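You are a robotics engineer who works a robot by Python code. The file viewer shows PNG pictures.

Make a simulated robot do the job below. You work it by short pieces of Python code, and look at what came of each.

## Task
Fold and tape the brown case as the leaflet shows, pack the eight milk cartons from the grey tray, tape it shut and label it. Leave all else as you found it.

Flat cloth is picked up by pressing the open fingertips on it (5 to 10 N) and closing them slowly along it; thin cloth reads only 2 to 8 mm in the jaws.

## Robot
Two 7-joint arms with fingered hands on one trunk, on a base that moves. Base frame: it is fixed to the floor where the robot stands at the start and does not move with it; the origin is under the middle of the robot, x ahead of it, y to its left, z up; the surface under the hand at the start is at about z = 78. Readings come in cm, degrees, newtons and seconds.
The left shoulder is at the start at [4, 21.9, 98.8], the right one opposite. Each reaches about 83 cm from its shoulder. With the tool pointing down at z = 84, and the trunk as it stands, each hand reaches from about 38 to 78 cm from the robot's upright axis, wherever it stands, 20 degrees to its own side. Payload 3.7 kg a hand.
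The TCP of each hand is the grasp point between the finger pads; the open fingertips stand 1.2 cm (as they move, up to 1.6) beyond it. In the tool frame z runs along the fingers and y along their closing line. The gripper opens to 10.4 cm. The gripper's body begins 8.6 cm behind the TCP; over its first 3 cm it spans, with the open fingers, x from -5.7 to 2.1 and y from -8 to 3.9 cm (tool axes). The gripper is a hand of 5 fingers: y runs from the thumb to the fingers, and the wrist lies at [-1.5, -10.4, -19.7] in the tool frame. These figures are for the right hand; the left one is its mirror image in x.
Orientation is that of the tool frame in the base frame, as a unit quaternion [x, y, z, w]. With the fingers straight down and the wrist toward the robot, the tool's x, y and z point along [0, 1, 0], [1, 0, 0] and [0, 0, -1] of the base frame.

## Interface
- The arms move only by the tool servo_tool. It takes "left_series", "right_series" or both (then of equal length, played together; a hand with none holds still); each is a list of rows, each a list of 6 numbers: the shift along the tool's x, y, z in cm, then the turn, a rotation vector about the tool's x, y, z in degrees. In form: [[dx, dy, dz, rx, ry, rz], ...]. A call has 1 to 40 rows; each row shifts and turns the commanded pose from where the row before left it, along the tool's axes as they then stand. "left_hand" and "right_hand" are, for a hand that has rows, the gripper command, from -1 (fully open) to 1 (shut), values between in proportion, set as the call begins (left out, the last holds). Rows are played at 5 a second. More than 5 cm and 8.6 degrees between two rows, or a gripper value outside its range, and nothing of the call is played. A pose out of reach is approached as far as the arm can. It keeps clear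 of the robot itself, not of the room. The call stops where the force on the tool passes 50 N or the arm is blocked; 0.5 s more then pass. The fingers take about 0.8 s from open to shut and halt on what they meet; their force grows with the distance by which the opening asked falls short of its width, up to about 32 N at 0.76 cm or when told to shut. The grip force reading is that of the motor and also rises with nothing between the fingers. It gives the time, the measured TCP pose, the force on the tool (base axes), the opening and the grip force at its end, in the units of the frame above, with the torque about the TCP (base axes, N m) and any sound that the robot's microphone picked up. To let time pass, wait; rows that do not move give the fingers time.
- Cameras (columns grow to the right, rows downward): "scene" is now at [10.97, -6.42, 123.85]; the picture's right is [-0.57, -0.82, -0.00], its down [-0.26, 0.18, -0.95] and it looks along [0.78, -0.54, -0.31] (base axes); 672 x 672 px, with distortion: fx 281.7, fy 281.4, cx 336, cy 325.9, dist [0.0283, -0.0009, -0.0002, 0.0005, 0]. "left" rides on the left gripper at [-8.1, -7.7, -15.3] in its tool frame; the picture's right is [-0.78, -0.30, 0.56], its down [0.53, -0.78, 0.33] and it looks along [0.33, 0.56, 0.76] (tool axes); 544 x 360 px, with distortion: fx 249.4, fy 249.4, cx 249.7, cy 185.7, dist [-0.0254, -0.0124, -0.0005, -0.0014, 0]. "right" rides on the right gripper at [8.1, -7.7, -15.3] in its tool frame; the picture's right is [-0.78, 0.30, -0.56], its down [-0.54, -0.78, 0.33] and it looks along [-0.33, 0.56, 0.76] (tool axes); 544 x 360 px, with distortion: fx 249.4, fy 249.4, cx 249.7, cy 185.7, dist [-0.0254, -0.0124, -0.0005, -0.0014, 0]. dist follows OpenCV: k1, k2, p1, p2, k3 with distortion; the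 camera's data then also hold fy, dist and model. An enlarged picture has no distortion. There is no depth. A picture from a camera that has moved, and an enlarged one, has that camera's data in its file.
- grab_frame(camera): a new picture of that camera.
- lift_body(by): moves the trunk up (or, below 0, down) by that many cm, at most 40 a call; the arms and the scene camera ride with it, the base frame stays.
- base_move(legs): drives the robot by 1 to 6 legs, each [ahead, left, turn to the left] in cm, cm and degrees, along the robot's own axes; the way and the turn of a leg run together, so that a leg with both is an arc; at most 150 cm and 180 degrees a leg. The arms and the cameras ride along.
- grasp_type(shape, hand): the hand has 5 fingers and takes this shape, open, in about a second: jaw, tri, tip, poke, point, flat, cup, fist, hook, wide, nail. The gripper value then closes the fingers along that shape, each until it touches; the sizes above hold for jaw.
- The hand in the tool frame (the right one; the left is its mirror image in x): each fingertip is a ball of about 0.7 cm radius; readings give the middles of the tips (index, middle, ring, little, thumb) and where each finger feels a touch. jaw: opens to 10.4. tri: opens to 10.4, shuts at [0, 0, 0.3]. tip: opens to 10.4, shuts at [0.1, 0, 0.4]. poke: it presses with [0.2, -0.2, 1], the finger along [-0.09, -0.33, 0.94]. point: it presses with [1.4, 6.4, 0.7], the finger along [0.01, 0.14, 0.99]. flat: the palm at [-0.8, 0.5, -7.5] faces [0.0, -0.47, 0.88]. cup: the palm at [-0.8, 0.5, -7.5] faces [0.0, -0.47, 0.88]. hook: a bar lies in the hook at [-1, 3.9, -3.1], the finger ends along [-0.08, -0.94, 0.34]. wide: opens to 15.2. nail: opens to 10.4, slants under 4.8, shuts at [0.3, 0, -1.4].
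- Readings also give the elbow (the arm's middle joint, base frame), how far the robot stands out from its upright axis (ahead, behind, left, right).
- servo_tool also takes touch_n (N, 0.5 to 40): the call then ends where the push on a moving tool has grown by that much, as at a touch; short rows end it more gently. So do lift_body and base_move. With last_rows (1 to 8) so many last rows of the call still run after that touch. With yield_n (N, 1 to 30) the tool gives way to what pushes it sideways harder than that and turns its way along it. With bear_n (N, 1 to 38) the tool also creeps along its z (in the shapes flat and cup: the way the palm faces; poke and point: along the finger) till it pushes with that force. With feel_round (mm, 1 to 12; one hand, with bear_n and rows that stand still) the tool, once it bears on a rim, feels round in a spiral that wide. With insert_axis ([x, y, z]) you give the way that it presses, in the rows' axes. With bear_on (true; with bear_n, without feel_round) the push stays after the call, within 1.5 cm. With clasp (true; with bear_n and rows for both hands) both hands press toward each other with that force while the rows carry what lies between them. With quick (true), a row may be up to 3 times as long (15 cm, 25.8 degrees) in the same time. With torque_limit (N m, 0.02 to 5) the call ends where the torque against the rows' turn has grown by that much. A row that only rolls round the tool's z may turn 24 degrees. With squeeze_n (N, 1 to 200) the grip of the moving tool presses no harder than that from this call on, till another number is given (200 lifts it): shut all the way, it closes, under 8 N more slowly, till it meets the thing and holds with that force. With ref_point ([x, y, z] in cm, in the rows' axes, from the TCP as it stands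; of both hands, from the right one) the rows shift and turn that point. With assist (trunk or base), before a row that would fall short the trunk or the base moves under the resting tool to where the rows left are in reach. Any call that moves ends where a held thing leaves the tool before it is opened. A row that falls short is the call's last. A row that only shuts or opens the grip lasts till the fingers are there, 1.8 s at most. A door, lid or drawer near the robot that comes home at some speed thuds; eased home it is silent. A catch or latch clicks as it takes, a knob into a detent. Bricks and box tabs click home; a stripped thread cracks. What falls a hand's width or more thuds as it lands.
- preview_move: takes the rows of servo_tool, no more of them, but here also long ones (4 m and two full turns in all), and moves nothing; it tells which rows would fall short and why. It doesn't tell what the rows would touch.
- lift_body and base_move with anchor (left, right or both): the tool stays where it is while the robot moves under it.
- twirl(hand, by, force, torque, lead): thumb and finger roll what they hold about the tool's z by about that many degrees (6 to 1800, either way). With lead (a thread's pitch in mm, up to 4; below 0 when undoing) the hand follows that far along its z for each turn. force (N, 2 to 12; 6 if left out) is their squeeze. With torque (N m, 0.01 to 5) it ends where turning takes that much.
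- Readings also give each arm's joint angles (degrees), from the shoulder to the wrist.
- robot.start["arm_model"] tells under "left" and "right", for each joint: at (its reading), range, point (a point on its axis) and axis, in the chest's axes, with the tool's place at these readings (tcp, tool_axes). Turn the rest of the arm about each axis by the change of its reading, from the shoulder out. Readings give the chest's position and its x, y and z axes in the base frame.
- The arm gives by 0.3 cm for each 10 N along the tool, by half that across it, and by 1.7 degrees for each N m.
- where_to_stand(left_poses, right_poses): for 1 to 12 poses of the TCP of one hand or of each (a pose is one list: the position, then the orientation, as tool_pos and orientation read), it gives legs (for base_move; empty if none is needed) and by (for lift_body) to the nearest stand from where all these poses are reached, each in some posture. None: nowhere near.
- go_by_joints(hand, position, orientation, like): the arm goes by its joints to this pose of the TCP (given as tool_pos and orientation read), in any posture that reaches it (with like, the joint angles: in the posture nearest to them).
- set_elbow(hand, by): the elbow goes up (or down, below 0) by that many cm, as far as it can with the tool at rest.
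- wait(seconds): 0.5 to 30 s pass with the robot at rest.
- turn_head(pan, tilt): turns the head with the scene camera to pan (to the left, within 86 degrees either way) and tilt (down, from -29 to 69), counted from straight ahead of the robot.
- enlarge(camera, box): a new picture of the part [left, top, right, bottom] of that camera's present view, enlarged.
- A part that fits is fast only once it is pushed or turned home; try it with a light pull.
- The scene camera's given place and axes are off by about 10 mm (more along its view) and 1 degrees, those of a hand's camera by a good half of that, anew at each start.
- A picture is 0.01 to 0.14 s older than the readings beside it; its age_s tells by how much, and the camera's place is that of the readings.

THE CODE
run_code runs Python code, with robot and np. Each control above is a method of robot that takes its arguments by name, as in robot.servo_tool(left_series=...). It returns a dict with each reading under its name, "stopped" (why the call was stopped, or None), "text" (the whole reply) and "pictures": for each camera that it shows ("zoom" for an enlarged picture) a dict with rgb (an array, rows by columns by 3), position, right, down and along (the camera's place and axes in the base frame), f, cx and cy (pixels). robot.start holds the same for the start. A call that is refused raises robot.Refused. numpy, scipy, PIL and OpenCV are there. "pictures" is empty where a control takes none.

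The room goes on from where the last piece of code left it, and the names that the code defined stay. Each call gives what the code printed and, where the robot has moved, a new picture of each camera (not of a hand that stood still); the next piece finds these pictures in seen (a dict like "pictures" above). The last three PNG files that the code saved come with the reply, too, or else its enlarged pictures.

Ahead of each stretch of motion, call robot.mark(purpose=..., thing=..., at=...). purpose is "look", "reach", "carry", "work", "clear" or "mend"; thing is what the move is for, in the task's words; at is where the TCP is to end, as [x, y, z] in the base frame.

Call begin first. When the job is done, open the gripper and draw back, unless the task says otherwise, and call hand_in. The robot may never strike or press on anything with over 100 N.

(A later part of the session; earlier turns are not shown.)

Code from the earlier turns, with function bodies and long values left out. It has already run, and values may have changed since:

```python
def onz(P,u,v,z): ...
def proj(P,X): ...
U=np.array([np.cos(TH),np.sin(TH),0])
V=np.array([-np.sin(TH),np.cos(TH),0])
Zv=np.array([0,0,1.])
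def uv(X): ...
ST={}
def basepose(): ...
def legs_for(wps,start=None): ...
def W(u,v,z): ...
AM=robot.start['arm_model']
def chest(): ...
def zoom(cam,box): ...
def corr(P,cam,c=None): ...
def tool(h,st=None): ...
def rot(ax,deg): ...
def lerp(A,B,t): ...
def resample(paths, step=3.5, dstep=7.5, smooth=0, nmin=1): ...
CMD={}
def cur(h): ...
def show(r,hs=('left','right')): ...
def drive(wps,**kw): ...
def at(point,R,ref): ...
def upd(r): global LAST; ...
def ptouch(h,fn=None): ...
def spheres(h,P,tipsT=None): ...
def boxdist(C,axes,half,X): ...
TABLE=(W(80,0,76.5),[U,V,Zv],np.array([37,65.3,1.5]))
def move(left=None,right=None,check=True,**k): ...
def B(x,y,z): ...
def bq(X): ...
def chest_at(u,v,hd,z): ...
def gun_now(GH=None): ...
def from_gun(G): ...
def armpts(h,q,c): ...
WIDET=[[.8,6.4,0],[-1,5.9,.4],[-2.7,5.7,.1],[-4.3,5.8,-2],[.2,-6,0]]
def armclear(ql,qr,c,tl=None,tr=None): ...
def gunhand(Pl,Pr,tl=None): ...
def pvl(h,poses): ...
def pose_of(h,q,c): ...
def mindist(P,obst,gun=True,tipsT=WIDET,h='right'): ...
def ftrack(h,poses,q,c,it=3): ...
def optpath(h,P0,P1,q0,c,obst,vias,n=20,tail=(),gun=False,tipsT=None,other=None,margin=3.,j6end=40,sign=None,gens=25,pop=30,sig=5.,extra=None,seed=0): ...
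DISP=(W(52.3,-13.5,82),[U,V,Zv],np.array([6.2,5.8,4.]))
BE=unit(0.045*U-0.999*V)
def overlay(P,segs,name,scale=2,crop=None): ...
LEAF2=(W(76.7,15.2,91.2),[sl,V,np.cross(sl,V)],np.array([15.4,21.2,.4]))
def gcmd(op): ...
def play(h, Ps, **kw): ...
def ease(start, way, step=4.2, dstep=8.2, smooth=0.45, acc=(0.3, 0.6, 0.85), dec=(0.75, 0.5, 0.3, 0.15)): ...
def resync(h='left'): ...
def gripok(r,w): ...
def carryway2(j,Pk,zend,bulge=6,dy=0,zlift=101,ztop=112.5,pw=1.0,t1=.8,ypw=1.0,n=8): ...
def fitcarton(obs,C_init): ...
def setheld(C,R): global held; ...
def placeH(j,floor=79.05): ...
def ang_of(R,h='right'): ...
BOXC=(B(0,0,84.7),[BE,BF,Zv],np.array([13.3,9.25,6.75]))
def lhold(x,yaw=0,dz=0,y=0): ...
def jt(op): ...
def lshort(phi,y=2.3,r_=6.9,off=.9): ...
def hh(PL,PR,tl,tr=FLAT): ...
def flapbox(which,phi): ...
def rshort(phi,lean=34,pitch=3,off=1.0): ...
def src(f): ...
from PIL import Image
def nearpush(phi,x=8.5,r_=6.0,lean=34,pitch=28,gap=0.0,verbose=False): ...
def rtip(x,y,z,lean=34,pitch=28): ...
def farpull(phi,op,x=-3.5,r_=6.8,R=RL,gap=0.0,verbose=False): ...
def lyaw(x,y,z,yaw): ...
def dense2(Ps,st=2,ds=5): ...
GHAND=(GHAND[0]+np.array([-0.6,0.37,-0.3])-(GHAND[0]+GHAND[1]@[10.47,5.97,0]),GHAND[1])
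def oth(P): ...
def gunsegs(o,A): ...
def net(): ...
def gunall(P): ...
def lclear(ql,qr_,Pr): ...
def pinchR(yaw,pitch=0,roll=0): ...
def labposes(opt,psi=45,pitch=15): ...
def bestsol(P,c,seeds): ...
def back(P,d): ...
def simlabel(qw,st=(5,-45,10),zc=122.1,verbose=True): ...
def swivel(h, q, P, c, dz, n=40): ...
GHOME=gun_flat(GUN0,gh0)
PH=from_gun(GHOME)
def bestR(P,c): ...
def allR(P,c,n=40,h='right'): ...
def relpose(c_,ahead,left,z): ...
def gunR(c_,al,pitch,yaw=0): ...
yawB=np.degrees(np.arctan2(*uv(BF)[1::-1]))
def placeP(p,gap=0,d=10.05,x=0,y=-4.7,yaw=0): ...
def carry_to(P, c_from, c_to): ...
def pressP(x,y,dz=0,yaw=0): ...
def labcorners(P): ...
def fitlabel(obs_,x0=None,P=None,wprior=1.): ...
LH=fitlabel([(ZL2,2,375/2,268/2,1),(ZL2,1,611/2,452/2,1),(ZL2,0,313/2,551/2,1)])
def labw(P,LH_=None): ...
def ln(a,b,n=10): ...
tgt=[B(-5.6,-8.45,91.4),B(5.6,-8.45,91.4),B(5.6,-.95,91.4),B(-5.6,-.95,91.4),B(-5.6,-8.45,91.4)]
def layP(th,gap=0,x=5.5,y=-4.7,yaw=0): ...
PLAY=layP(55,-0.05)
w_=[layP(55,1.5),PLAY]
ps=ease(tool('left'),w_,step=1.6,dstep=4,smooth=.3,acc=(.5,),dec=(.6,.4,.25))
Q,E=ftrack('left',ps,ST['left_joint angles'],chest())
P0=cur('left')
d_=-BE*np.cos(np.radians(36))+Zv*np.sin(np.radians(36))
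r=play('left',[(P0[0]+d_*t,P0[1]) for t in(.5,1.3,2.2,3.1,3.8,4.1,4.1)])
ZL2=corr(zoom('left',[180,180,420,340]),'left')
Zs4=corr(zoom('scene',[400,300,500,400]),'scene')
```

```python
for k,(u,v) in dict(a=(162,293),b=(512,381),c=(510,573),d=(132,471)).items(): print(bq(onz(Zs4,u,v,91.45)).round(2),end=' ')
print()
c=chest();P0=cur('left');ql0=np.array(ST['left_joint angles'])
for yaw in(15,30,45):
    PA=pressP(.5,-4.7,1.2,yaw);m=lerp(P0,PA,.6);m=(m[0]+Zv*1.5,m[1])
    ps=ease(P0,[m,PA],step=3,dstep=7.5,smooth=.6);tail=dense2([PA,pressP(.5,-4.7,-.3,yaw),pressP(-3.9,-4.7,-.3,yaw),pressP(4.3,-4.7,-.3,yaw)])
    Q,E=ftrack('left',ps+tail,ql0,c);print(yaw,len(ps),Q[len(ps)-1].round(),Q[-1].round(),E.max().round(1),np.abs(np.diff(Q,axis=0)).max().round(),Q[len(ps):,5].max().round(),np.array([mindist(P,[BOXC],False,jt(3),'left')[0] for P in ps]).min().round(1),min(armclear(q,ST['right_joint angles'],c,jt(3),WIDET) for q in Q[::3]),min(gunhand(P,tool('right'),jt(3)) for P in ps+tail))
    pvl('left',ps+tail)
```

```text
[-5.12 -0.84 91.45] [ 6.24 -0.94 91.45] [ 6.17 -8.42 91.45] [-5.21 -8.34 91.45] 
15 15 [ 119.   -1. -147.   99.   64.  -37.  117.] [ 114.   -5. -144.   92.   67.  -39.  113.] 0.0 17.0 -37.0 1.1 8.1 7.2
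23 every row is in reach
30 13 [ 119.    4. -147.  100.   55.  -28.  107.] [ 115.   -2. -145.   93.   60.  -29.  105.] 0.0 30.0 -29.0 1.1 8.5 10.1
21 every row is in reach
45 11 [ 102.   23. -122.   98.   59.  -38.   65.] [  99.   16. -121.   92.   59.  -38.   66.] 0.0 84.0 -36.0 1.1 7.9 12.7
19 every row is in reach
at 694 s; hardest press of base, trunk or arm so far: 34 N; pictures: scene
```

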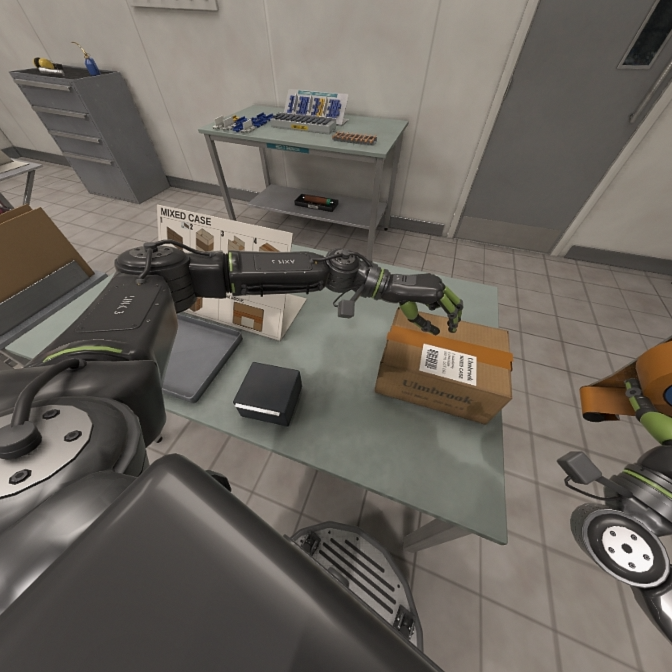

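```python
THB=np.array(ST['left_fingertips'][4])
def thumbP(x,y,dz=0,pitch=52): return at(B(x,y,91.5+.75+dz),pinchR(yawB-90,pitch),THB)
ps=ease(P0,[thumbP(.2,-4.7,2.5),thumbP(.5,-4.7,.7)],step=2.6,dstep=5,smooth=.4,acc=(.5,),dec=(.6,.3))
loop=[(.5,-4.7),(-3.4,-2.8),(-3.6,-6.5),(4.6,-6.5),(4.6,-2.8),(-1.5,-2.8)]
Q,E=ftrack('left',ps+[thumbP(x,y) for x,y in loop],ql0,c);print(len(ps),Q[len(ps)-1].round(),Q[:,5].round(),E.max())
X,rad=spheres('left',thumbP(0,-4.7));print((boxdist(*BOXC,X)-rad).round(1))
robot.mark(purpose='work',thing='label: press it on',at=list(thumbP(.5,-4.7)[0]))
r=play('left',ps);print(r['stopped'])
r=move(left=[thumbP(.5,-4.7,-.9)],step=.25,touch_n=6);ptouch('left',bq);print(r.get('heard'),bq(cur('left')[0]+cur('left')[1]@THB))
Zs4=corr(zoom('scene',[400,300,500,400]),'scene');overlay(Zs4,[tgt],'a.png',1)
```

```text
6 [ 64.  38. -84.  81. -26.  31.  89.] [29. 29. 30. 30. 31. 31. 31. 38. 31. 25. 32. 36.] 1.1193309578364232e-05
[1.8 1.8 5.2 5.5 0.  4.9 8.  4.9 8.  6.6 8.  6.8 8.  2.9 5.9 6.5 5.4 5.5 7.3 8.2 8.6]
None
stopped: stopped in row 7 (left hand): the force on the tool changed by as much as was asked; the commanded pose now lies on the row's line, as far along as the tool got t 697.4
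left uv [ 68.14 -50.51  93.26] F [ 0.13 -1.48  3.8 ] T [-0.03 -0.   -0.01] gap 1.65 grip 0.0 q [62.4, 38.2, -83.5, 80.8, -25.7, 31.3, 87.4]
  | left_touch: [-, -, -, -, [-0.38, -1.79, 1.2]]
  | right_touch: [[0.63, 5.91, -2.36], [-1.12, 5.94, 0.27], [-2.61, 5.63, -2.29], [-4.11, 4.9, -2.42], [0.32, -4.54, -2.56]]
  | left joints allow a turn about the tool's z of: [270.0, -200.0]
  | hardest press of base, trunk or arm so far: 34 N
  | stopped in row 7 (left hand): the force on the tool changed by as much as was asked; the commanded pose now lies on the row's line, as far along as the tool got
   left 7 rows; off target [ 0.12 -0.01  0.77] 0.21
left tips [[3.12, -5.54, 93.85], [3.08, -3.75, 93.92], [-2.44, -2.12, 97.26], [-2.78, -0.96, 97.56], [0.68, -4.6, 92.09]]
   touch [None, None, None, None, [0.98, -5.01, 91.21]]
None [ 0.5  -4.7  92.12]
at 697 s; hardest press of base, trunk or arm so far: 34 N; pictures: scene, left, a.png
```

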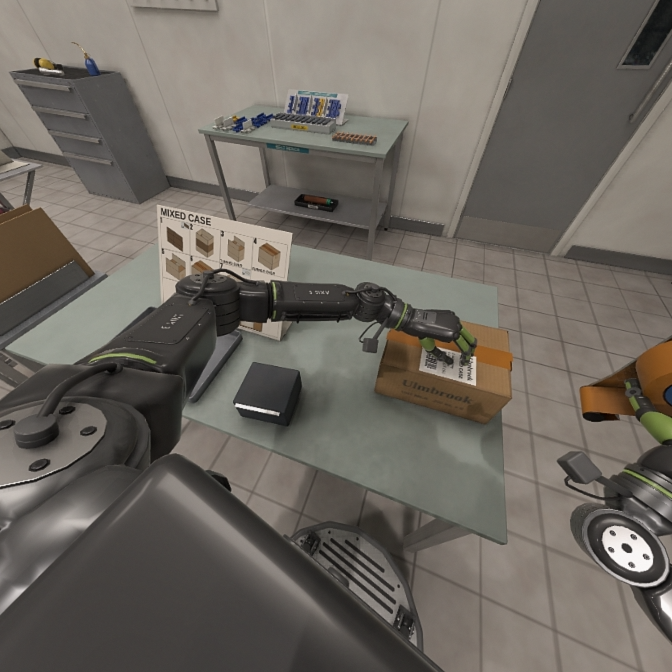

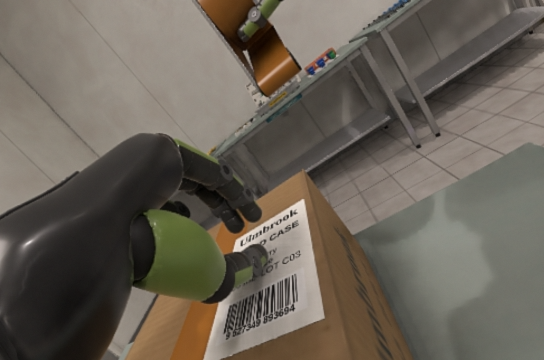

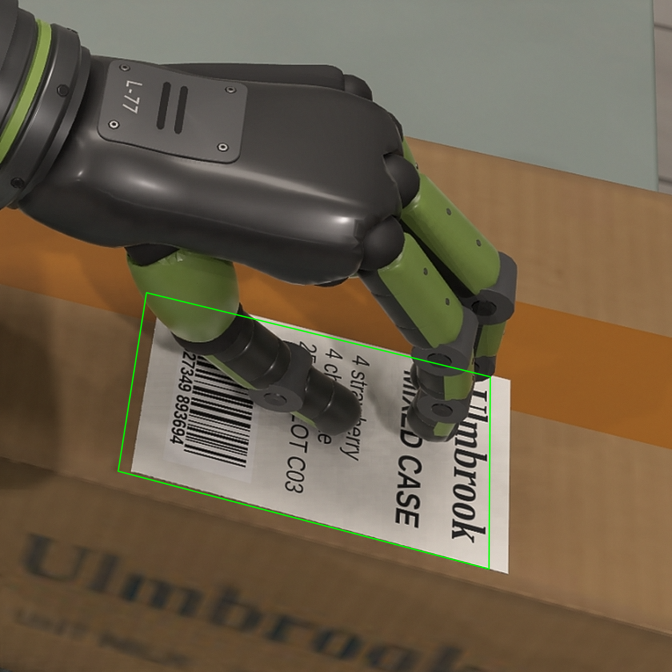

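```python
dzp=92.12-92.25-.35
r=move(left=[thumbP(.5,-4.7,dzp)],step=.35,hold=3);print(r.get('heard'))
r=move(left=[thumbP(-.6,-4.3,dzp)],step=.6,hold=1);ptouch('left',bq);print(r.get('heard'))
Zs5=corr(zoom('scene',[400,300,500,400]),'scene');overlay(Zs5,[tgt],'a.png',1)
```

```text
stopped: None t 698.4
left uv [ 68.08 -50.38  93.3 ] F [0.47 1.86 7.3 ] T [0.06 0.08 0.01] gap 1.66 grip 0.1 q [62.2, 38.1, -83.4, 80.5, -25.7, 31.4, 87.2]
  | left_mean force: [0.66, 1.68, 7.44]
  | left_touch: [-, -, -, -, [-0.44, -1.67, 1.2]]
  | right_mean force: [0.2, -0.24, -4.1]
  | right_touch: [[0.55, 5.95, -2.39], [-1.16, 5.88, 0.35], [-2.63, 5.62, -2.43], [-4.09, 4.91, -2.46], [0.27, -4.62, -2.64]]
  | left joints allow a turn about the tool's z of: [270.0, -200.0]
  | hardest press of base, trunk or arm so far: 34 N
   left 4 rows; off target [0.06 0.11 0.39] 0.17
None
stopped: None t 699.4
left uv [ 68.44 -49.67  93.26] F [-1.35 -2.82  6.9 ] T [-0.    0.08  0.03] gap 1.66 grip 0.2 q [61.8, 38.9, -82.6, 79.9, -25.2, 33.1, 86.4]
  | left_touch: [-, -, -, -, [-0.5, -1.72, 1.28]]
  | right_touch: [[0.58, 5.9, -2.4], [-1.07, 5.94, 0.22], [-2.56, 5.65, -2.44], [-4.07, 4.84, -2.43], [0.31, -4.61, -2.56]]
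  | left joints allow a turn about the tool's z of: [270.0, -200.0]
  | hardest press of base, trunk or arm so far: 34 N
   left 3 rows; off target [ 0.07 -0.29  0.35] 0.35
left tips [[2.29, -5.21, 93.85], [2.26, -3.42, 93.93], [-3.27, -1.77, 97.24], [-3.61, -0.61, 97.55], [-0.1, -4.41, 92.15]]
   touch [None, None, None, None, [0.26, -4.8, 91.19]]
None
at 699 s; hardest press of base, trunk or arm so far: 34 N; pictures: scene, left, a.png
```

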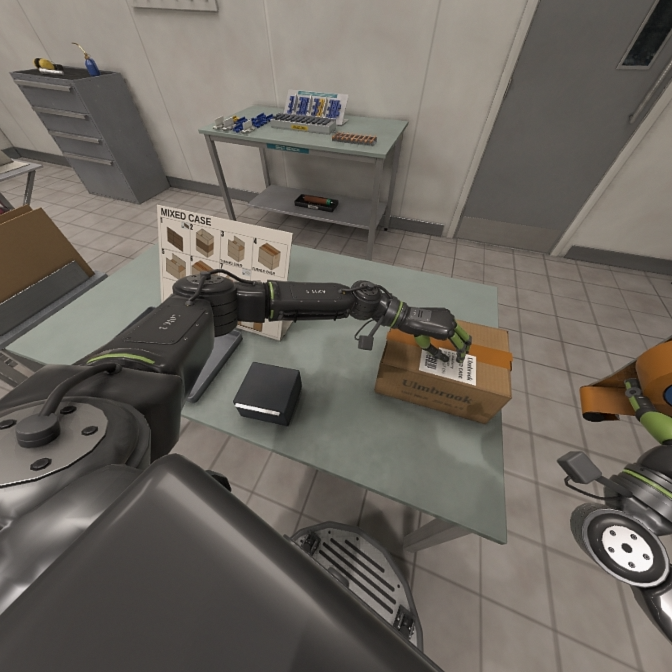

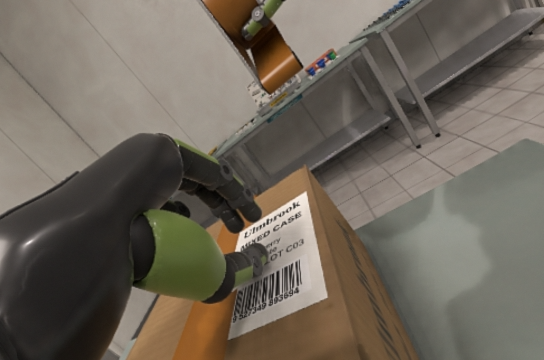

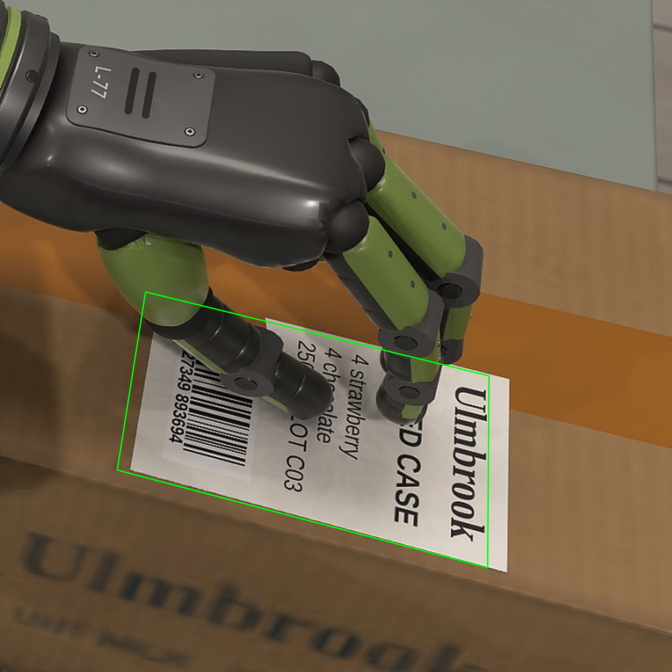

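```python
robot.mark(purpose='work',thing='label: smooth it down',at=list(thumbP(-1,-2.6)[0]))
loop=[(-3.9,-2.4),(-4.0,-6.9),(5.1,-6.9),(5.1,-2.4),(-1.0,-2.5)]
r=move(left=[thumbP(x,y,dzp) for x,y in loop],step=1.1,smooth=.15,hold=1);ptouch('left',bq);print(r.get('heard'))
Zs5=corr(zoom('scene',[400,300,500,400]),'scene');overlay(Zs5,[tgt],'a.png',1)
```

```text
stopped: None t 705.0
left uv [ 70.37 -49.04  93.29] F [ 0.93 -2.99  8.3 ] T [ 0.02 -0.    0.03] gap 1.72 grip 0.1 q [62.4, 37.4, -82.0, 74.6, -24.2, 36.7, 85.2]
  | left_touch: [-, -, -, -, [-0.34, -1.71, 1.21]]
  | right_touch: [[0.56, 5.85, -2.37], [-1.13, 5.88, 0.26], [-2.61, 5.6, -2.35], [-4.12, 4.92, -2.4], [0.33, -4.57, -2.66]]
  | left joints allow a turn about the tool's z of: [360.0, -240.0]
  | hardest press of base, trunk or arm so far: 34 N
   left 26 rows; off target [ 0.22 -0.14  0.38] 0.42
left tips [[1.75, -3.25, 93.89], [1.71, -1.46, 93.96], [-3.83, 0.18, 97.26], [-4.17, 1.34, 97.57], [-0.61, -2.33, 92.27]]
   touch [None, None, None, None, [-0.32, -2.68, 91.28]]
None
at 705 s; hardest press of base, trunk or arm so far: 34 N; pictures: scene, left, a.png
```

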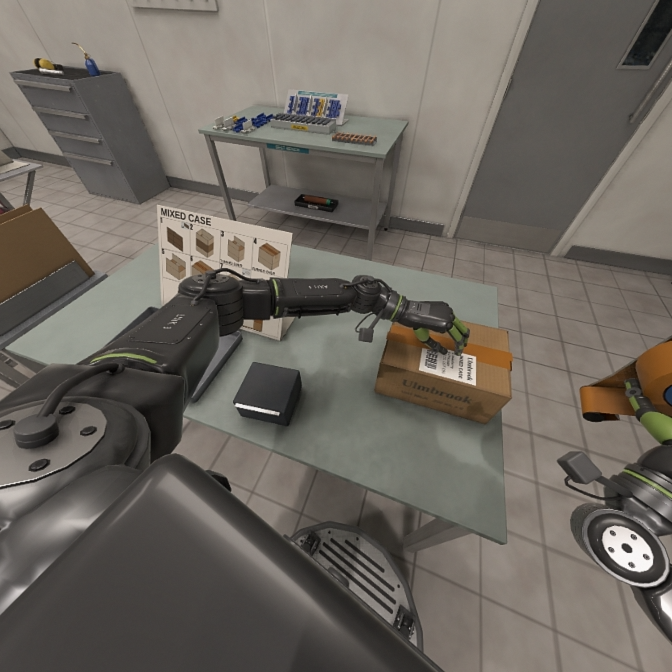

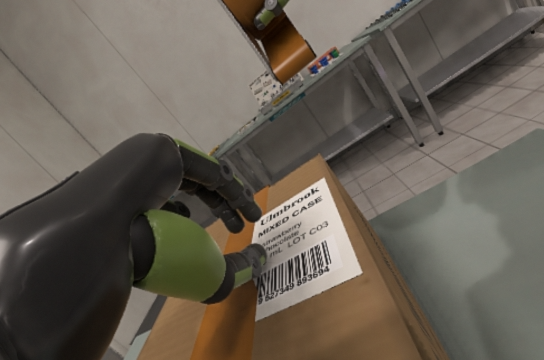

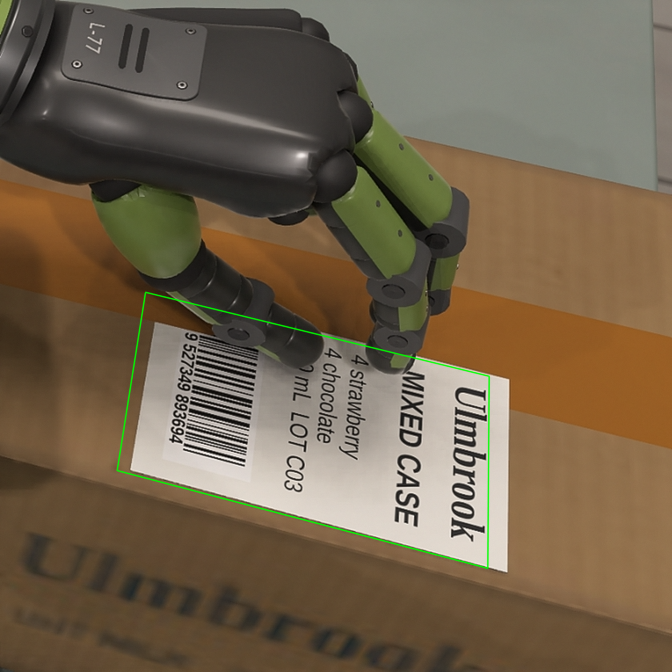

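```python
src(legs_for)
c=chest();P0=cur('left');ql0=np.array(ST['left_joint angles']);qr=np.array(ST['right_joint angles']);hd=basepose()[2]
for LCAR in[(relpose(c,48,18,108),pinchR(hd-20,20)),(relpose(c,50,20,106),pinchR(hd-10,15)),(relpose(c,50,14,106),pinchR(hd-35,30))]:
    ps=ease(P0,[(P0[0]+Zv*4-BE*1.5,P0[1]),LCAR],step=4.2,dstep=8,smooth=.6);Q,E=ftrack('left',ps,ql0,c);X,rad,_=armpts('left',Q[-1],c)
    print(len(ps),Q[-1].round(),E.max().round(1),np.abs(np.diff(Q,axis=0)).max().round(),Q[:,5].min().round(),'elbow',(c[1].T@(X[5]-c[0])).round(),np.array([mindist(P,[BOXC,DISP,LEAF2],False,jt(2),'left')[0] for P in ps])[2:].min(0).round(1),(spheres('left',LCAR)[0][:,2]-spheres('left',LCAR)[1]).min().round(1))
print((c[1].T@(np.array(ST['right_elbow'])-c[0])).round())
# final stand
best=[]
for st in[(147,-25,160),(150,-28,160),(148,-32,160),(150,-22,165),(148,-35,165),(147,-38,160),(147,-30,152),(150,-35,172)]:
    for zc in(122,):
        c_=chest_at(*st,zc);Pc_=pose_of('right',qr,c_);up_=(PH[0]+Zv*8,PH[1]);mid=lerp(Pc_,up_,.55);mid=(mid[0]-Zv*2,lerp(Pc_,up_,.5)[1])
        ps2=ease(Pc_,[mid,up_,PH],step=4,dstep=7,smooth=.5);Q2,E2=ftrack('right',ps2,qr,c_)
        print(st,zc,uv(Pc_[0]).round(),len(ps2),Q2[-1].round(),E2.max().round(1),'dq',np.abs(np.diff(Q2,axis=0)).max().round(),'j6',Q2[:,5].max().round(),'j2',Q2[:,1].min().round(),np.array([mindist(P,[TABLE,LEAF2],True,WIDET)[0] for P in ps2]).min(0).round(1))
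```

```text
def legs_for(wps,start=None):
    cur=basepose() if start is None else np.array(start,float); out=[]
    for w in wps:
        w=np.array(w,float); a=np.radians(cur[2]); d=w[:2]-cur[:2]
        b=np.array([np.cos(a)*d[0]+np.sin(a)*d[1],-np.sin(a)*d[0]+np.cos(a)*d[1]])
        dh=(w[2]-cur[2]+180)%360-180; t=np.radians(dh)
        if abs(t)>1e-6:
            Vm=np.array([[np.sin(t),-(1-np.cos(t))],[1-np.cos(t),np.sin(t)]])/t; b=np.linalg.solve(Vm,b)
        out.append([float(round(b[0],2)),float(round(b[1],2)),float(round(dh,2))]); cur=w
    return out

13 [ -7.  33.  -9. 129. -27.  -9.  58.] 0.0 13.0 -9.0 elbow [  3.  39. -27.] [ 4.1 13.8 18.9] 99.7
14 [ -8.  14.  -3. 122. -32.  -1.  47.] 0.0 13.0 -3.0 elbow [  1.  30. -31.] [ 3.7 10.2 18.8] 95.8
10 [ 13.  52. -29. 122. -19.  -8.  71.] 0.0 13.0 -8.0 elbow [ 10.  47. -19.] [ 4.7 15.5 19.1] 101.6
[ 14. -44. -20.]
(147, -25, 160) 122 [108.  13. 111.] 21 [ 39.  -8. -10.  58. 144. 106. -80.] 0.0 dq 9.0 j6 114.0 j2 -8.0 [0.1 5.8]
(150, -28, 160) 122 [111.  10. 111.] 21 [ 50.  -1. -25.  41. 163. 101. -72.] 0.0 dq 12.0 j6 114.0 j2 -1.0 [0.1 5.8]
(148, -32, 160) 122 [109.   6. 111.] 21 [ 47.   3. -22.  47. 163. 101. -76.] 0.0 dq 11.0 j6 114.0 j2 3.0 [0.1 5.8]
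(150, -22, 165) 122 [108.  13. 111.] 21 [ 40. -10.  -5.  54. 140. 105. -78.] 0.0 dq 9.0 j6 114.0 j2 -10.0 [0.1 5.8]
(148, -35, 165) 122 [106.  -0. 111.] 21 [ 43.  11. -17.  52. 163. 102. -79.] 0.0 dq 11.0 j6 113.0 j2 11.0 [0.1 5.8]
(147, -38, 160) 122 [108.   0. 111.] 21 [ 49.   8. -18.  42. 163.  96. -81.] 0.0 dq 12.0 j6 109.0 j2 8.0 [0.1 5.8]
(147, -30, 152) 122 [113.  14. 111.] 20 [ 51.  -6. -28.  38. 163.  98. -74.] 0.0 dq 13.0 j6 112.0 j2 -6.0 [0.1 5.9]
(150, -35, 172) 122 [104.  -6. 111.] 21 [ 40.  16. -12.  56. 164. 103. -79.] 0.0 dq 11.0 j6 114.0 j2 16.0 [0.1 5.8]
at 705 s; hardest press of base, trunk or arm so far: 34 N; pictures: none, as the robot has not moved
```

```python
rgR=AM['right']['rg'];out=[]
def homeP(dyaw=0):
    hub=GHOME[0]+GHOME[1]@[10.47,5.97,0];Q_=rot(Zv,dyaw);return from_gun((hub+Q_@(GHOME[0]-hub),Q_@GHOME[1]))
for u in(145,148):
  for v in(-38,-30,-22,-14):
    for hd_ in(145,155,165,175):
      for zc in(114,122,130):
        c_=chest_at(u,v,hd_,zc);Pc_=pose_of('right',qr,c_);PH_=homeP(3);up_=(PH_[0]+Zv*5,PH_[1]);mid=(lerp(Pc_,up_,.65)[0],lerp(Pc_,up_,.5)[1])
        ps2=resample({'r':[Pc_,mid,up_,PH_]},6,11,.5,1)['r'];Q2,E2=ftrack('right',ps2,qr,c_)
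        m=np.minimum(Q2-rgR[:,0],rgR[:,1]-Q2).min(0)
        if E2.max()<.3: out.append((min(m[5]*1.5,m[4],m[1],m[3]-25,15),(u,v,hd_,zc),Q2[-1].round().astype(int).tolist(),m.round().astype(int).tolist()))
out.sort(key=lambda x:-x[0])
for o_ in out[:14]: print(round(o_[0]),*o_[1:])
```

```text
-1 (145, -30, 155, 130) [44, -3, -27, 36, 162, 89, -71] [88, 20, 90, 24, 2, 13, 97]
-2 (145, -22, 155, 130) [39, -8, -30, 43, 160, 96, -66] [87, 15, 90, 23, 4, 9, 102]
-2 (148, -30, 165, 130) [40, 5, -19, 42, 161, 91, -72] [86, 28, 91, 23, 3, 13, 97]
-2 (148, -38, 165, 130) [49, 9, -18, 25, 163, 79, -75] [86, 32, 91, 23, 1, 21, 93]
-2 (145, -30, 145, 122) [51, -11, -32, 36, 162, 95, -77] [90, 12, 90, 23, 2, 9, 91]
-2 (148, -22, 165, 130) [38, 0, -27, 48, 164, 99, -64] [86, 23, 90, 23, 0, 7, 104]
-2 (148, -30, 155, 122) [49, -3, -28, 42, 164, 99, -76] [90, 20, 91, 23, 0, 7, 94]
-2 (145, -14, 155, 130) [36, -17, -29, 43, 153, 99, -62] [86, 6, 88, 23, 11, 5, 103]
-2 (148, -14, 165, 130) [36, -9, -25, 47, 156, 102, -60] [86, 14, 90, 23, 8, 4, 106]
-2 (145, -38, 165, 130) [38, 13, -15, 44, 163, 87, -78] [85, 36, 91, 23, 1, 19, 91]
-2 (145, -38, 155, 122) [48, 5, -22, 45, 163, 95, -83] [90, 28, 92, 23, 1, 12, 85]
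-2 (148, -38, 155, 122) [58, 0, -22, 25, 162, 86, -80] [90, 23, 92, 23, 2, 15, 87]
-2 (145, -30, 165, 130) [33, 7, -19, 55, 161, 96, -73] [85, 30, 91, 23, 3, 10, 95]
-3 (148, -22, 155, 122) [44, -10, -27, 48, 158, 105, -72] [90, 13, 90, 22, 6, 2, 95]
at 705 s; hardest press of base, trunk or arm so far: 34 N; pictures: none, as the robot has not moved
```

```python
LCAR=(relpose(c,48,18,108),pinchR(hd-20,20));P0=cur('left')
ps=ease(P0,[(P0[0]+Zv*4-BE*1.0,P0[1]),LCAR],step=4.2,dstep=8,smooth=.5)
if 'every row' in pvl('left',ps):
    robot.mark(purpose='clear',thing='label and case: left hand off',at=list(LCAR[0]))
    r=play('left',ps);show(r,['left']);print(ST['stands out'])
    Zc=corr(zoom('scene',[360,280,540,460]),'scene');Image.fromarray(Zc['rgb']).save('a.png')
```

```text
13 every row is in reach
stopped: None t 708.1
left uv [ 66.88 -33.65 107.94] F [ 0.5   0.12 -0.1 ] T [-0.02  0.02 -0.01] gap 1.89 grip 0.0 q [-6.6, 33.3, -8.5, 129.1, -27.5, -9.4, 58.8]
  | right_touch: [[0.55, 5.92, -2.39], [-1.08, 5.81, 0.26], [-2.62, 5.64, -2.34], [-4.1, 4.9, -2.41], [0.32, -4.6, -2.58]]
  | left joints allow a turn about the tool's z of: [280.0, -60.0]
  | hardest press of base, trunk or arm so far: 34 N
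[52.0, 29.9, 46.4, 51.9]
at 708 s; hardest press of base, trunk or arm so far: 34 N; pictures: scene, left, a.png
```

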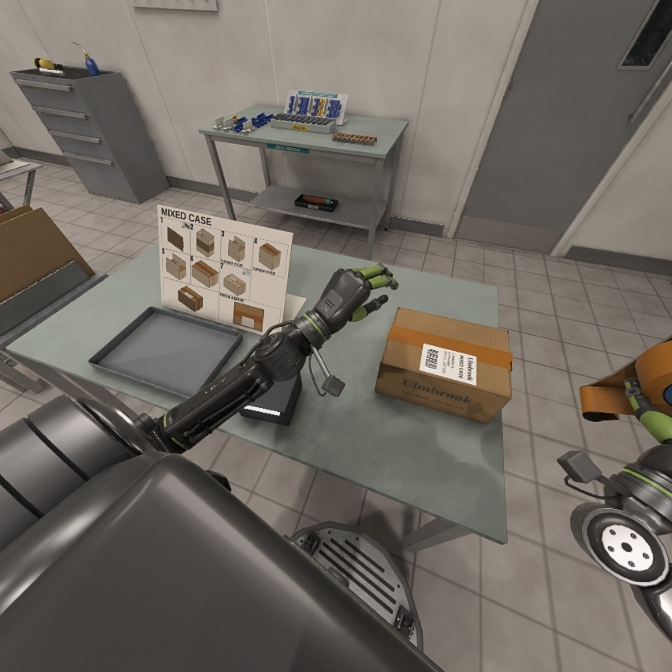

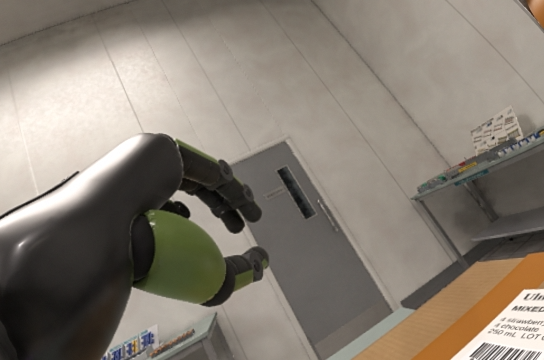

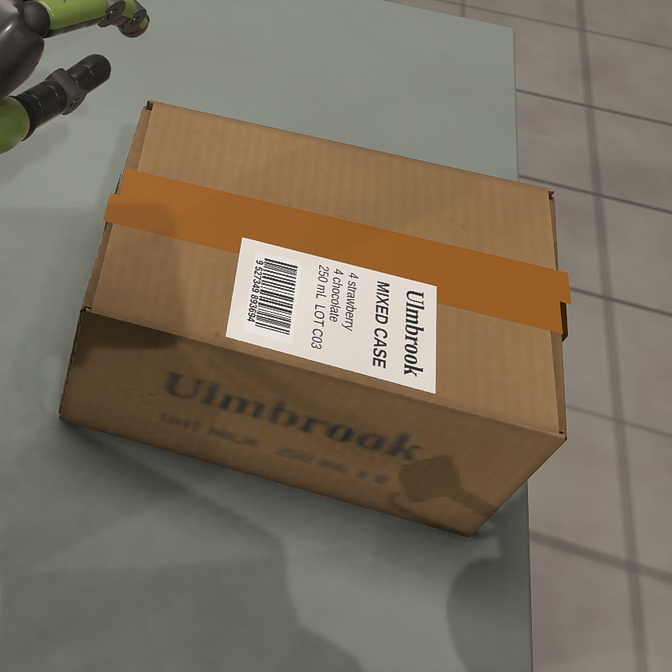

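```python
def simdrive(wps,start=None,n=10):
    cur_=basepose() if start is None else np.array(start,float);out=[]
    for (a,l_,dh) in legs_for(wps,cur_):
        for i in range(n):
            h_=np.radians(cur_[2]+dh/n/2);cur_=cur_+np.array([(np.cos(h_)*a-np.sin(h_)*l_)/n,(np.sin(h_)*a+np.cos(h_)*l_)/n,dh/n]);out.append(cur_.copy())
    return np.array(out)
c=chest();ql0=np.array(ST['left_joint angles']);qr=np.array(ST['right_joint angles'])
def chk(wps,start=None):
    T=simdrive(wps,start);legs=np.array([[46,-62],[112.6,-62]]);dl=np.linalg.norm(T[:,None,:2]-legs[None],axis=2).min(1)
    sh=np.linalg.norm(np.maximum(np.abs(T[:,:2]-[93,0])-[21,62],0),axis=1);m=[]
    for b in T:
        c_=chest_at(*b,c[0][2]);Xs=[];Rs=[]
        for h,q in(('left',ql0),('right',qr)):
            X,rad,P=armpts(h,q,c_);X2,r2=spheres(h,P);Xs+=[X,X2];Rs+=[rad,r2]
            if h=='right': X3,r3=gunall(P);Xs.append(X3);Rs.append(r3)
        X=np.concatenate(Xs);rad=np.concatenate(Rs);m.append([(boxdist(*o,X)-rad).min() for o in(BOXC,DISP,LEAF2,TABLE)])
    print('leg',dl.min().round(1),'shelf',sh.min().round(1),'arms',np.array(m).min(0).round(1),'extent',T[:,0].min().round(),T[:,0].max().round(),T[:,1].min().round(),T[-1].round(1))
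WP1=[(6,-64,10),(12,-94,42),(48,-110,72),(85,-112,92)];chk(WP1)
WP2=[(122,-109,110),(154,-82,138),(153,-45,155)];chk(WP2,WP1[-1]);chk([(147,-35,158)],WP2[-1])
```

```text
leg 36.2 shelf 50.0 arms [ 9.  12.  29.4 18.1] extent 6.0 85.0 -113.0 [  85. -112.   92.]
leg 42.2 shelf 39.0 arms [14.5 50.6 28.7 18.6] extent 89.0 155.0 -112.0 [153. -45. 155.]
leg 43.5 shelf 33.0 arms [20.1 44.2 20.9 16. ] extent 147.0 152.0 -44.0 [147. -35. 158.]
at 708 s; hardest press of base, trunk or arm so far: 34 N; pictures: none, as the robot has not moved
```

```python
robot.mark(purpose='carry',thing='tape gun back to its place',at=list(PH[0]))
r=drive(WP1);show(r,['right']);print(r.get('heard'))
Sn=corr(robot.grab_frame(camera='scene')['pictures']['scene'],'scene');p_=proj(Sn,B(8,0,86))[0];print(p_)
Zc=corr(zoom('scene',[p_[0]-80,p_[1]-85,p_[0]+80,p_[1]+75]),'scene');Image.fromarray(Zc['rgb']).save('a.png')
```

```text
drive None [  85.33 -111.37   91.8 ]
stopped: None t 716.5
right uv [106.34 -60.59 111.01] F [ 0.25  0.66 -4.5 ] T [-0.02  0.04  0.01] gap 10.09 grip 32.1 q [24.4, 48.4, -57.0, 122.0, 106.1, 78.8, -44.6]
  | right_touch: [[0.58, 5.9, -2.32], [-1.12, 5.91, 0.36], [-2.53, 5.7, -2.24], [-4.18, 4.87, -2.3], [0.28, -4.58, -2.66]]
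  | hardest press of base, trunk or arm so far: 34 N
None
[413.19 352.95]
at 716 s; hardest press of base, trunk or arm so far: 34 N; pictures: scene, right, left, a.png
```

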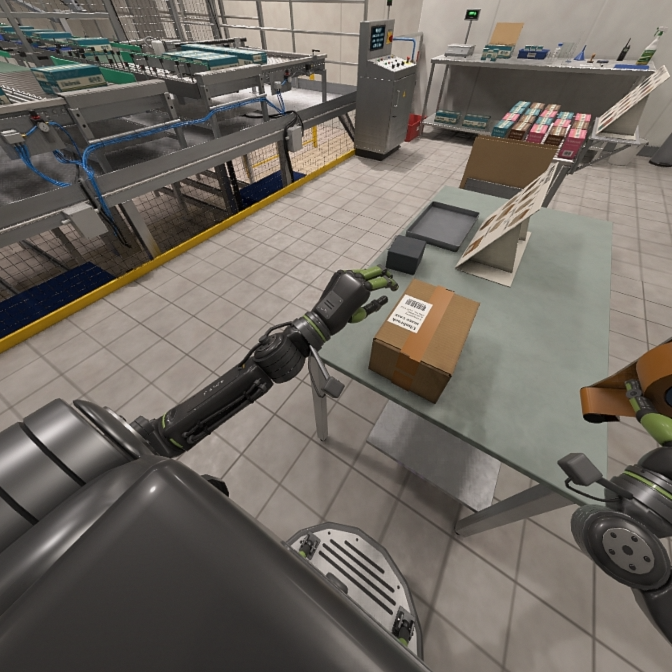

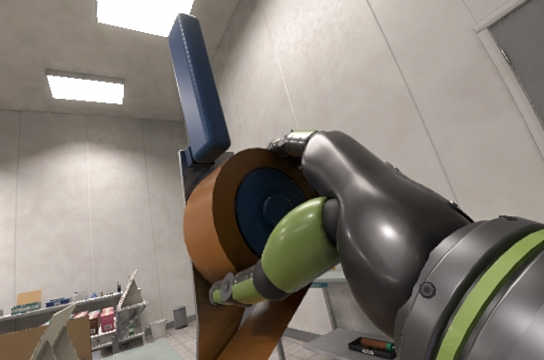

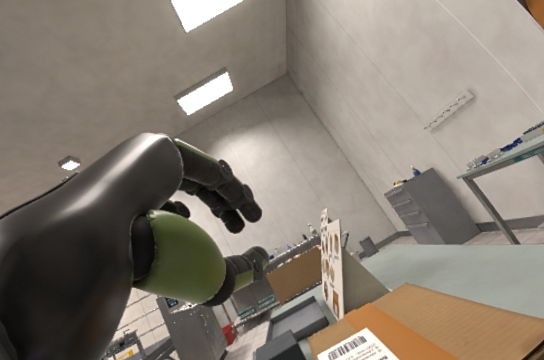

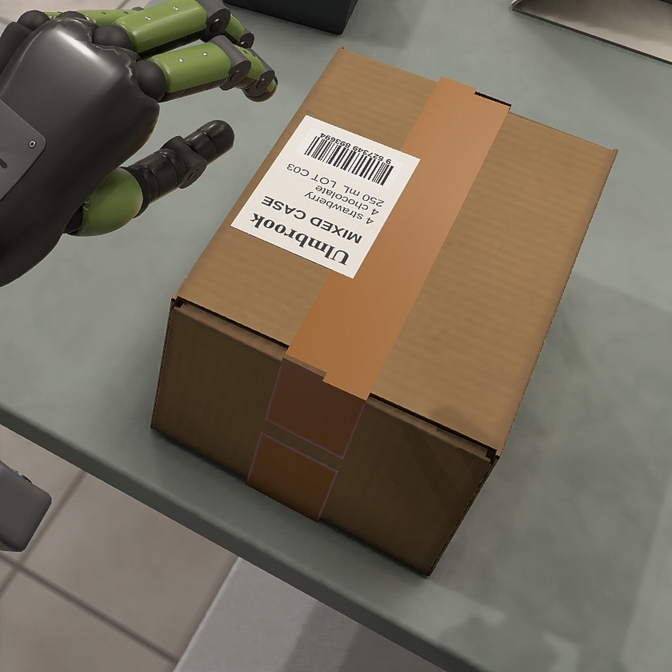

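```python
WP2=[(122,-108,110),(153,-80,138),(148,-34,160)];chk(WP2)
robot.mark(purpose='carry',thing='tape gun back to its place',at=list(PH[0]))
r=drive(WP2);show(r,['right']);print(r.get('heard'))
```

```text
leg 40.5 shelf 34.0 arms [14.3 45.2 20.6 16.9] extent 89.0 153.0 -112.0 [148. -34. 160.]
drive None [148.25 -33.39 160.1 ]
stopped: None t 724.2
right uv [109.46   5.48 110.8 ] F [-1.22 -0.23 -4.5 ] T [ 0.    0.   -0.01] gap 10.09 grip 32.0 q [24.3, 48.4, -57.0, 121.9, 106.0, 78.8, -44.5]
  | right_touch: [[0.64, 5.85, -2.46], [-1.05, 5.95, 0.3], [-2.65, 5.68, -2.28], [-4.19, 4.92, -2.3], [0.28, -4.49, -2.49]]
  | hardest press of base, trunk or arm so far: 34 N
None
at 724 s; hardest press of base, trunk or arm so far: 34 N; pictures: scene, right, left
```

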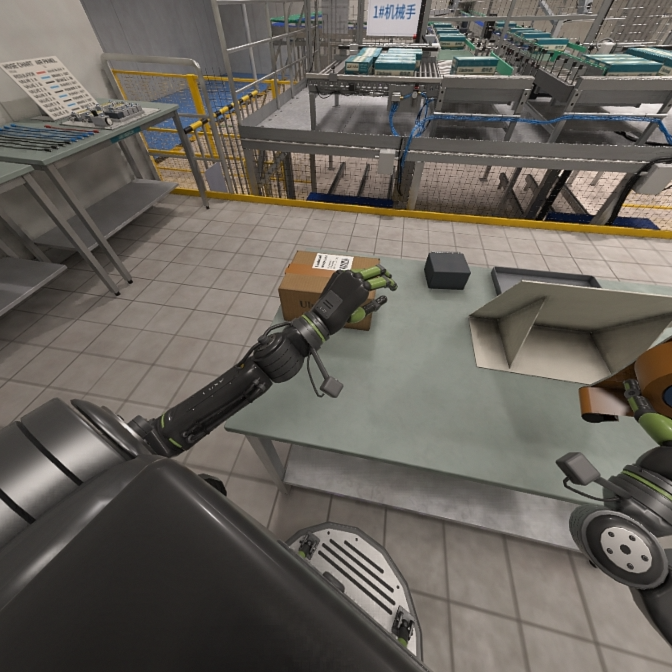

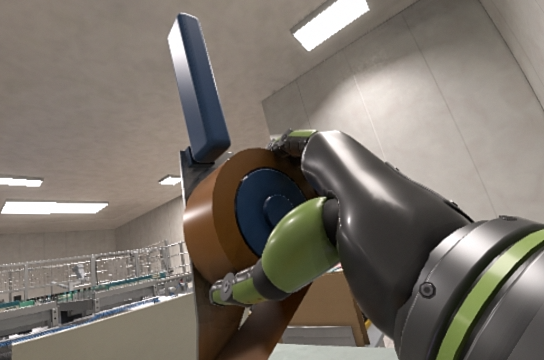

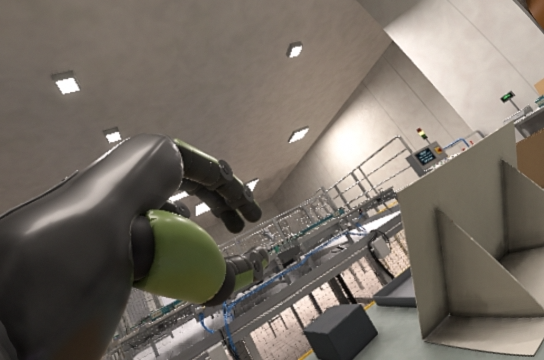

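```python
robot.mark(purpose='look',thing="the tape gun's place on the table",at=list(tool('right')[0]))
r=upd(robot.turn_head(pan=-12,tilt=46));resync('right')
Sn=corr(r['pictures']['scene'] if 'scene' in r['pictures'] else robot.grab_frame(camera='scene')['pictures']['scene'],'scene')
o,A=gun_now();p_=proj(Sn,o+A@[12,3,0])[0];print(p_)
ZgS=corr(zoom('scene',[p_[0]-100,p_[1]-110,p_[0]+100,p_[1]+90]),'scene');ZgR=corr(zoom('right',[100,0,400,358]),'right')
overlay(ZgS,gunsegs(o,A),'a.png',1);overlay(ZgR,gunsegs(o,A),'b.png',2);overlay(Sn,gunsegs(*GHOME),'c.png',1)
```

```text
[390.9  278.49]
at 726 s; hardest press of base, trunk or arm so far: 34 N; pictures: scene, a.png, b.png, c.png
```

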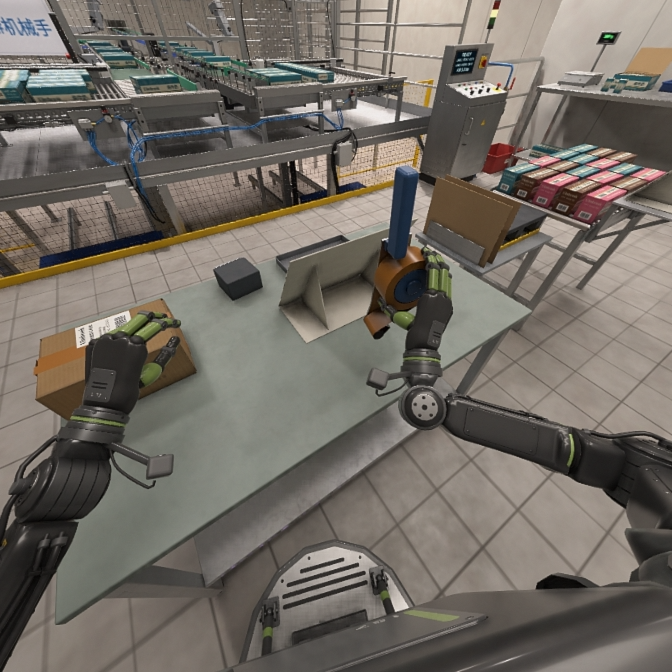

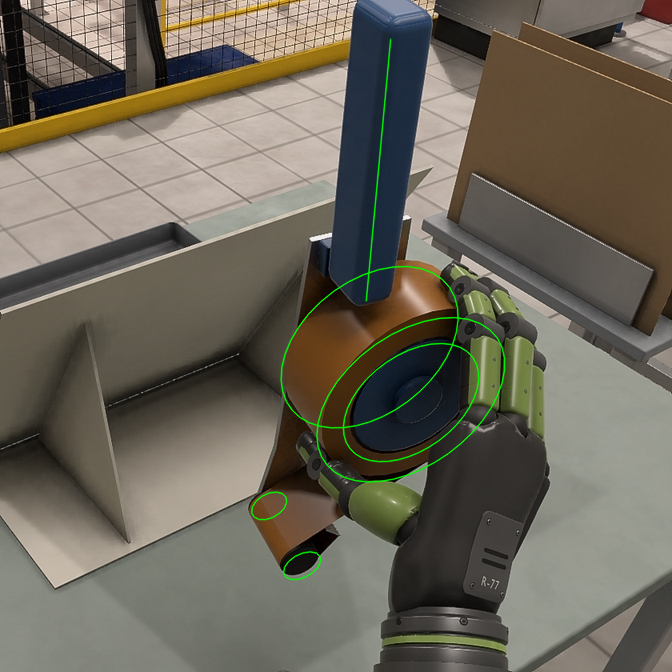

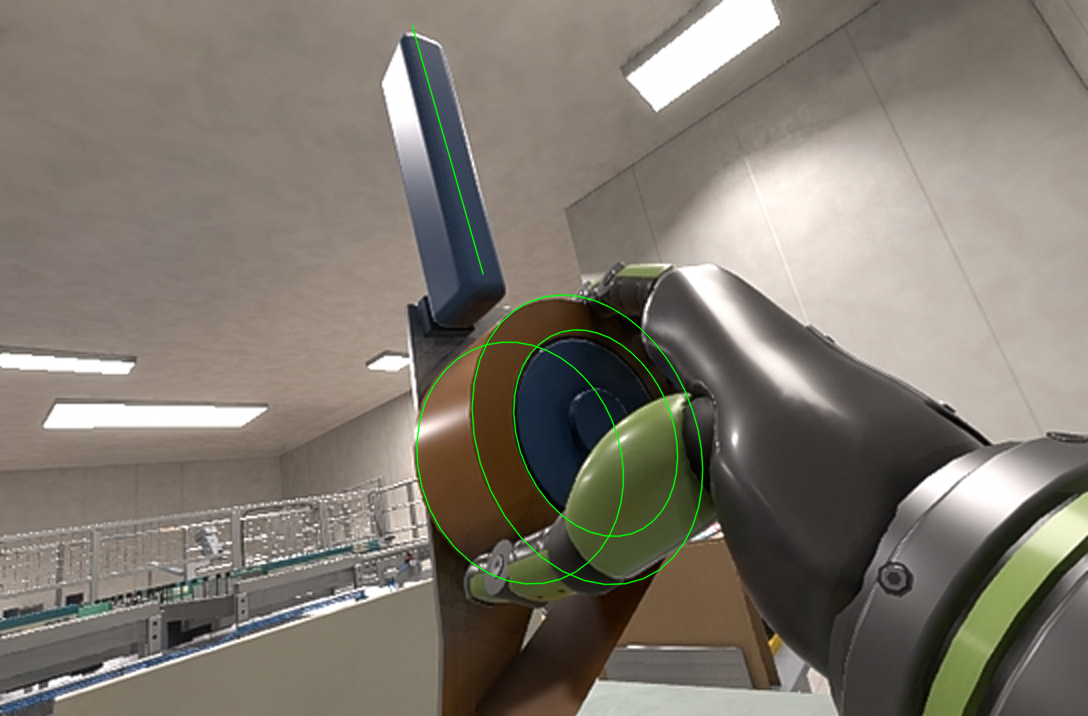

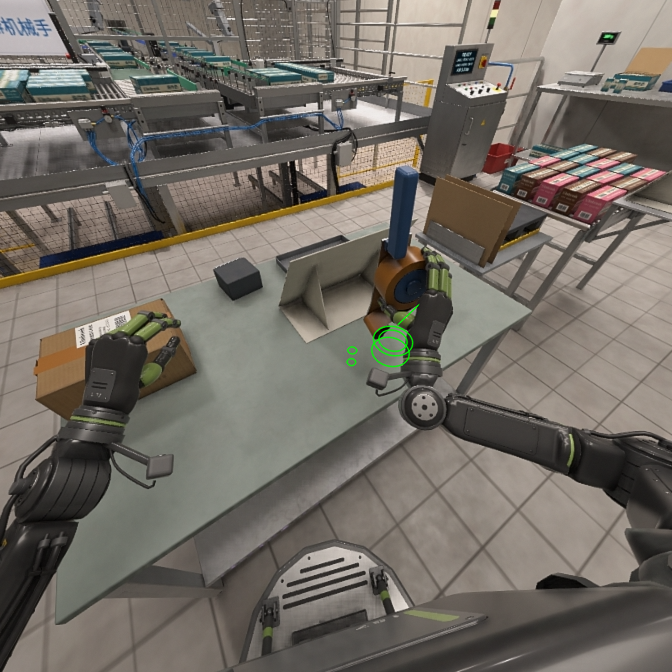

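```python
GHAND=(GHAND[0]+np.array([0,0,.2]),GHAND[1])
print('foot',uv(onz(Sn,306,342,78.2)).round(1),uv(onz(ZgS,56,587,78.2)).round(1),'rib foot',uv(onz(ZgS,128,541,78.3)).round(1))
FOOT=(W(80,15.2,78.2),[U,V,Zv],np.array([10.5,21.3,.3]));RIB=(W(80,15.2,84),[U,V,Zv],np.array([7,14,6]))
c=chest();qr=np.array(ST['right_joint angles']);P0=tool('right');PH=homeP(2);UPH=(PH[0]+Zv*3,PH[1])
vias=[(lerp(P0,UPH,t+.1)[0],lerp(P0,UPH,t)[1]) for t in(.33,.67)]
tail=[(PH[0]+Zv*z_,PH[1]) for z_ in(1.5,0,-.6)]
HP=optpath('right',P0,UPH,qr,c,[TABLE,LEAF2,RIB],vias,n=16,tail=tail,gun=True,tipsT=WIDET,sign=1,j6end=0,gens=18,pop=24,sig=3.,margin=5.,extra=lambda Q:0.3*(np.maximum(0,Q[:,5]-102)**2).sum()+0.1*(np.maximum(0,Q[:,4]-155)**2).sum())
ps=ease(P0,HP,step=3.4,dstep=6.5,smooth=.2);print(len(ps));pvl('right',ps+tail+[(PH[0]+Zv*z_,PH[1]) for z_ in(4,8,12)])
Q,E=ftrack('right',ps+tail,qr,c);print(np.array([[(boxdist(*o,armpts('right',q_,c)[0])-armpts('right',q_,c)[1]).min() for o in [TABLE,LEAF2]] for q_ in Q]).min(0))
```

```text
foot [87.7 -5.5 78.2] [88.  -5.5 78.2] rib foot [86.8  2.7 78.3]
cost 61.7 maxstep 6.0 err 0.0
[[108 108 107 106 105 104 102 102 101 100 100 100 101 101 102 103]
 [  6   6   7   7   8   8   9   9  10  10  11  11  12  12  13  13]
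 [109 107 105 103 101  99  98  96  94  93  91  90  88  87  85  84]]
   [ 24.  43. -57. 118. 107.  83. -50.]
   [ 27.  25. -54. 101. 109.  96. -61.]
   [ 32.  12. -47.  85. 118. 102. -66.]
   [ 38.   4. -35.  73. 134. 102. -70.]
   [ 43.   2. -25.  63. 147. 102. -77.]
   [ 48.   2. -16.  49. 157. 102. -83.]
   [ 48.   1. -16.  42. 157.  96. -80.]
   [ 48.   1. -16.  42. 157.  96. -80.]
clear [3.  5.6 4.8]
22
28 every row is in reach
[15.07 10.53]
at 726 s; hardest press of base, trunk or arm so far: 34 N; pictures: scene
```

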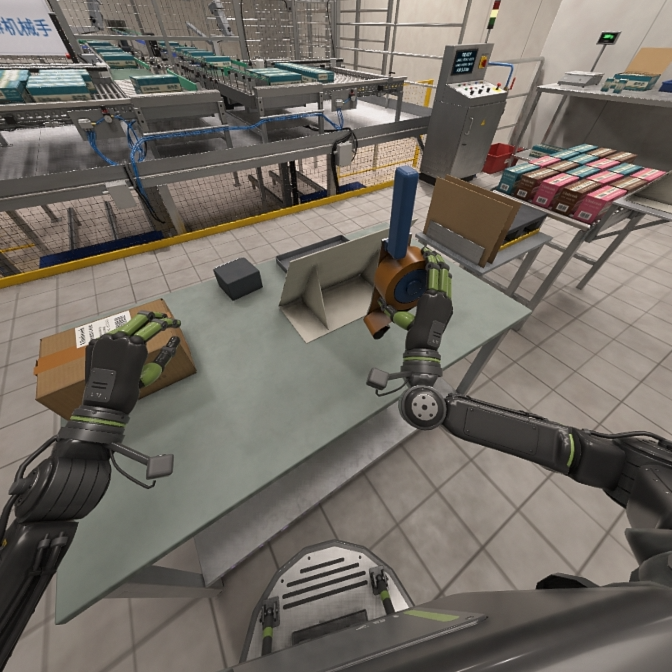

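```python
robot.mark(purpose='carry',thing='tape gun back to its place',at=list(PH[0]))
CMD.pop('right',None)
r=play('right',ps+[ps[-1]]);show(r,['right']);o,A=gun_now();print(uv(o),uv(o+A@[10.47,5.97,0]),uv(A[:,0]),uv(A[:,2]))
p_=proj(Sn,o+A@[12,3,0])[0]
ZgS=corr(zoom('scene',[p_[0]-60,p_[1]-70,p_[0]+60,p_[1]+50]),'scene');ZgR=corr(zoom('right',[100,0,400,358]),'right')
overlay(ZgS,gunsegs(o,A),'a.png',1);overlay(ZgR,gunsegs(o,A),'b.png',2)
```

```text
stopped: None t 730.6
right uv [102.95  13.45  83.95] F [-0.41 -0.3  -3.7 ] T [-0.06 -0.03  0.03] gap 10.03 grip 31.8 q [47.2, -0.6, -9.3, 50.3, 149.6, 101.4, -86.4]
  | right_touch: [[0.57, 5.88, -2.28], [-0.98, 5.93, 0.26], [-2.62, 5.66, -2.23], [-4.2, 4.89, -2.36], [0.31, -4.49, -2.5]]
  | right joints allow a turn about the tool's z of: [20.0, -70.0]
  | hardest press of base, trunk or arm so far: 34 N
[101.16   1.77  84.05] [103.64  13.56  84.05] [-0.31  0.95 -0.  ] [ 0. -0. -1.]
at 731 s; hardest press of base, trunk or arm so far: 34 N; pictures: scene, right, a.png, b.png
```

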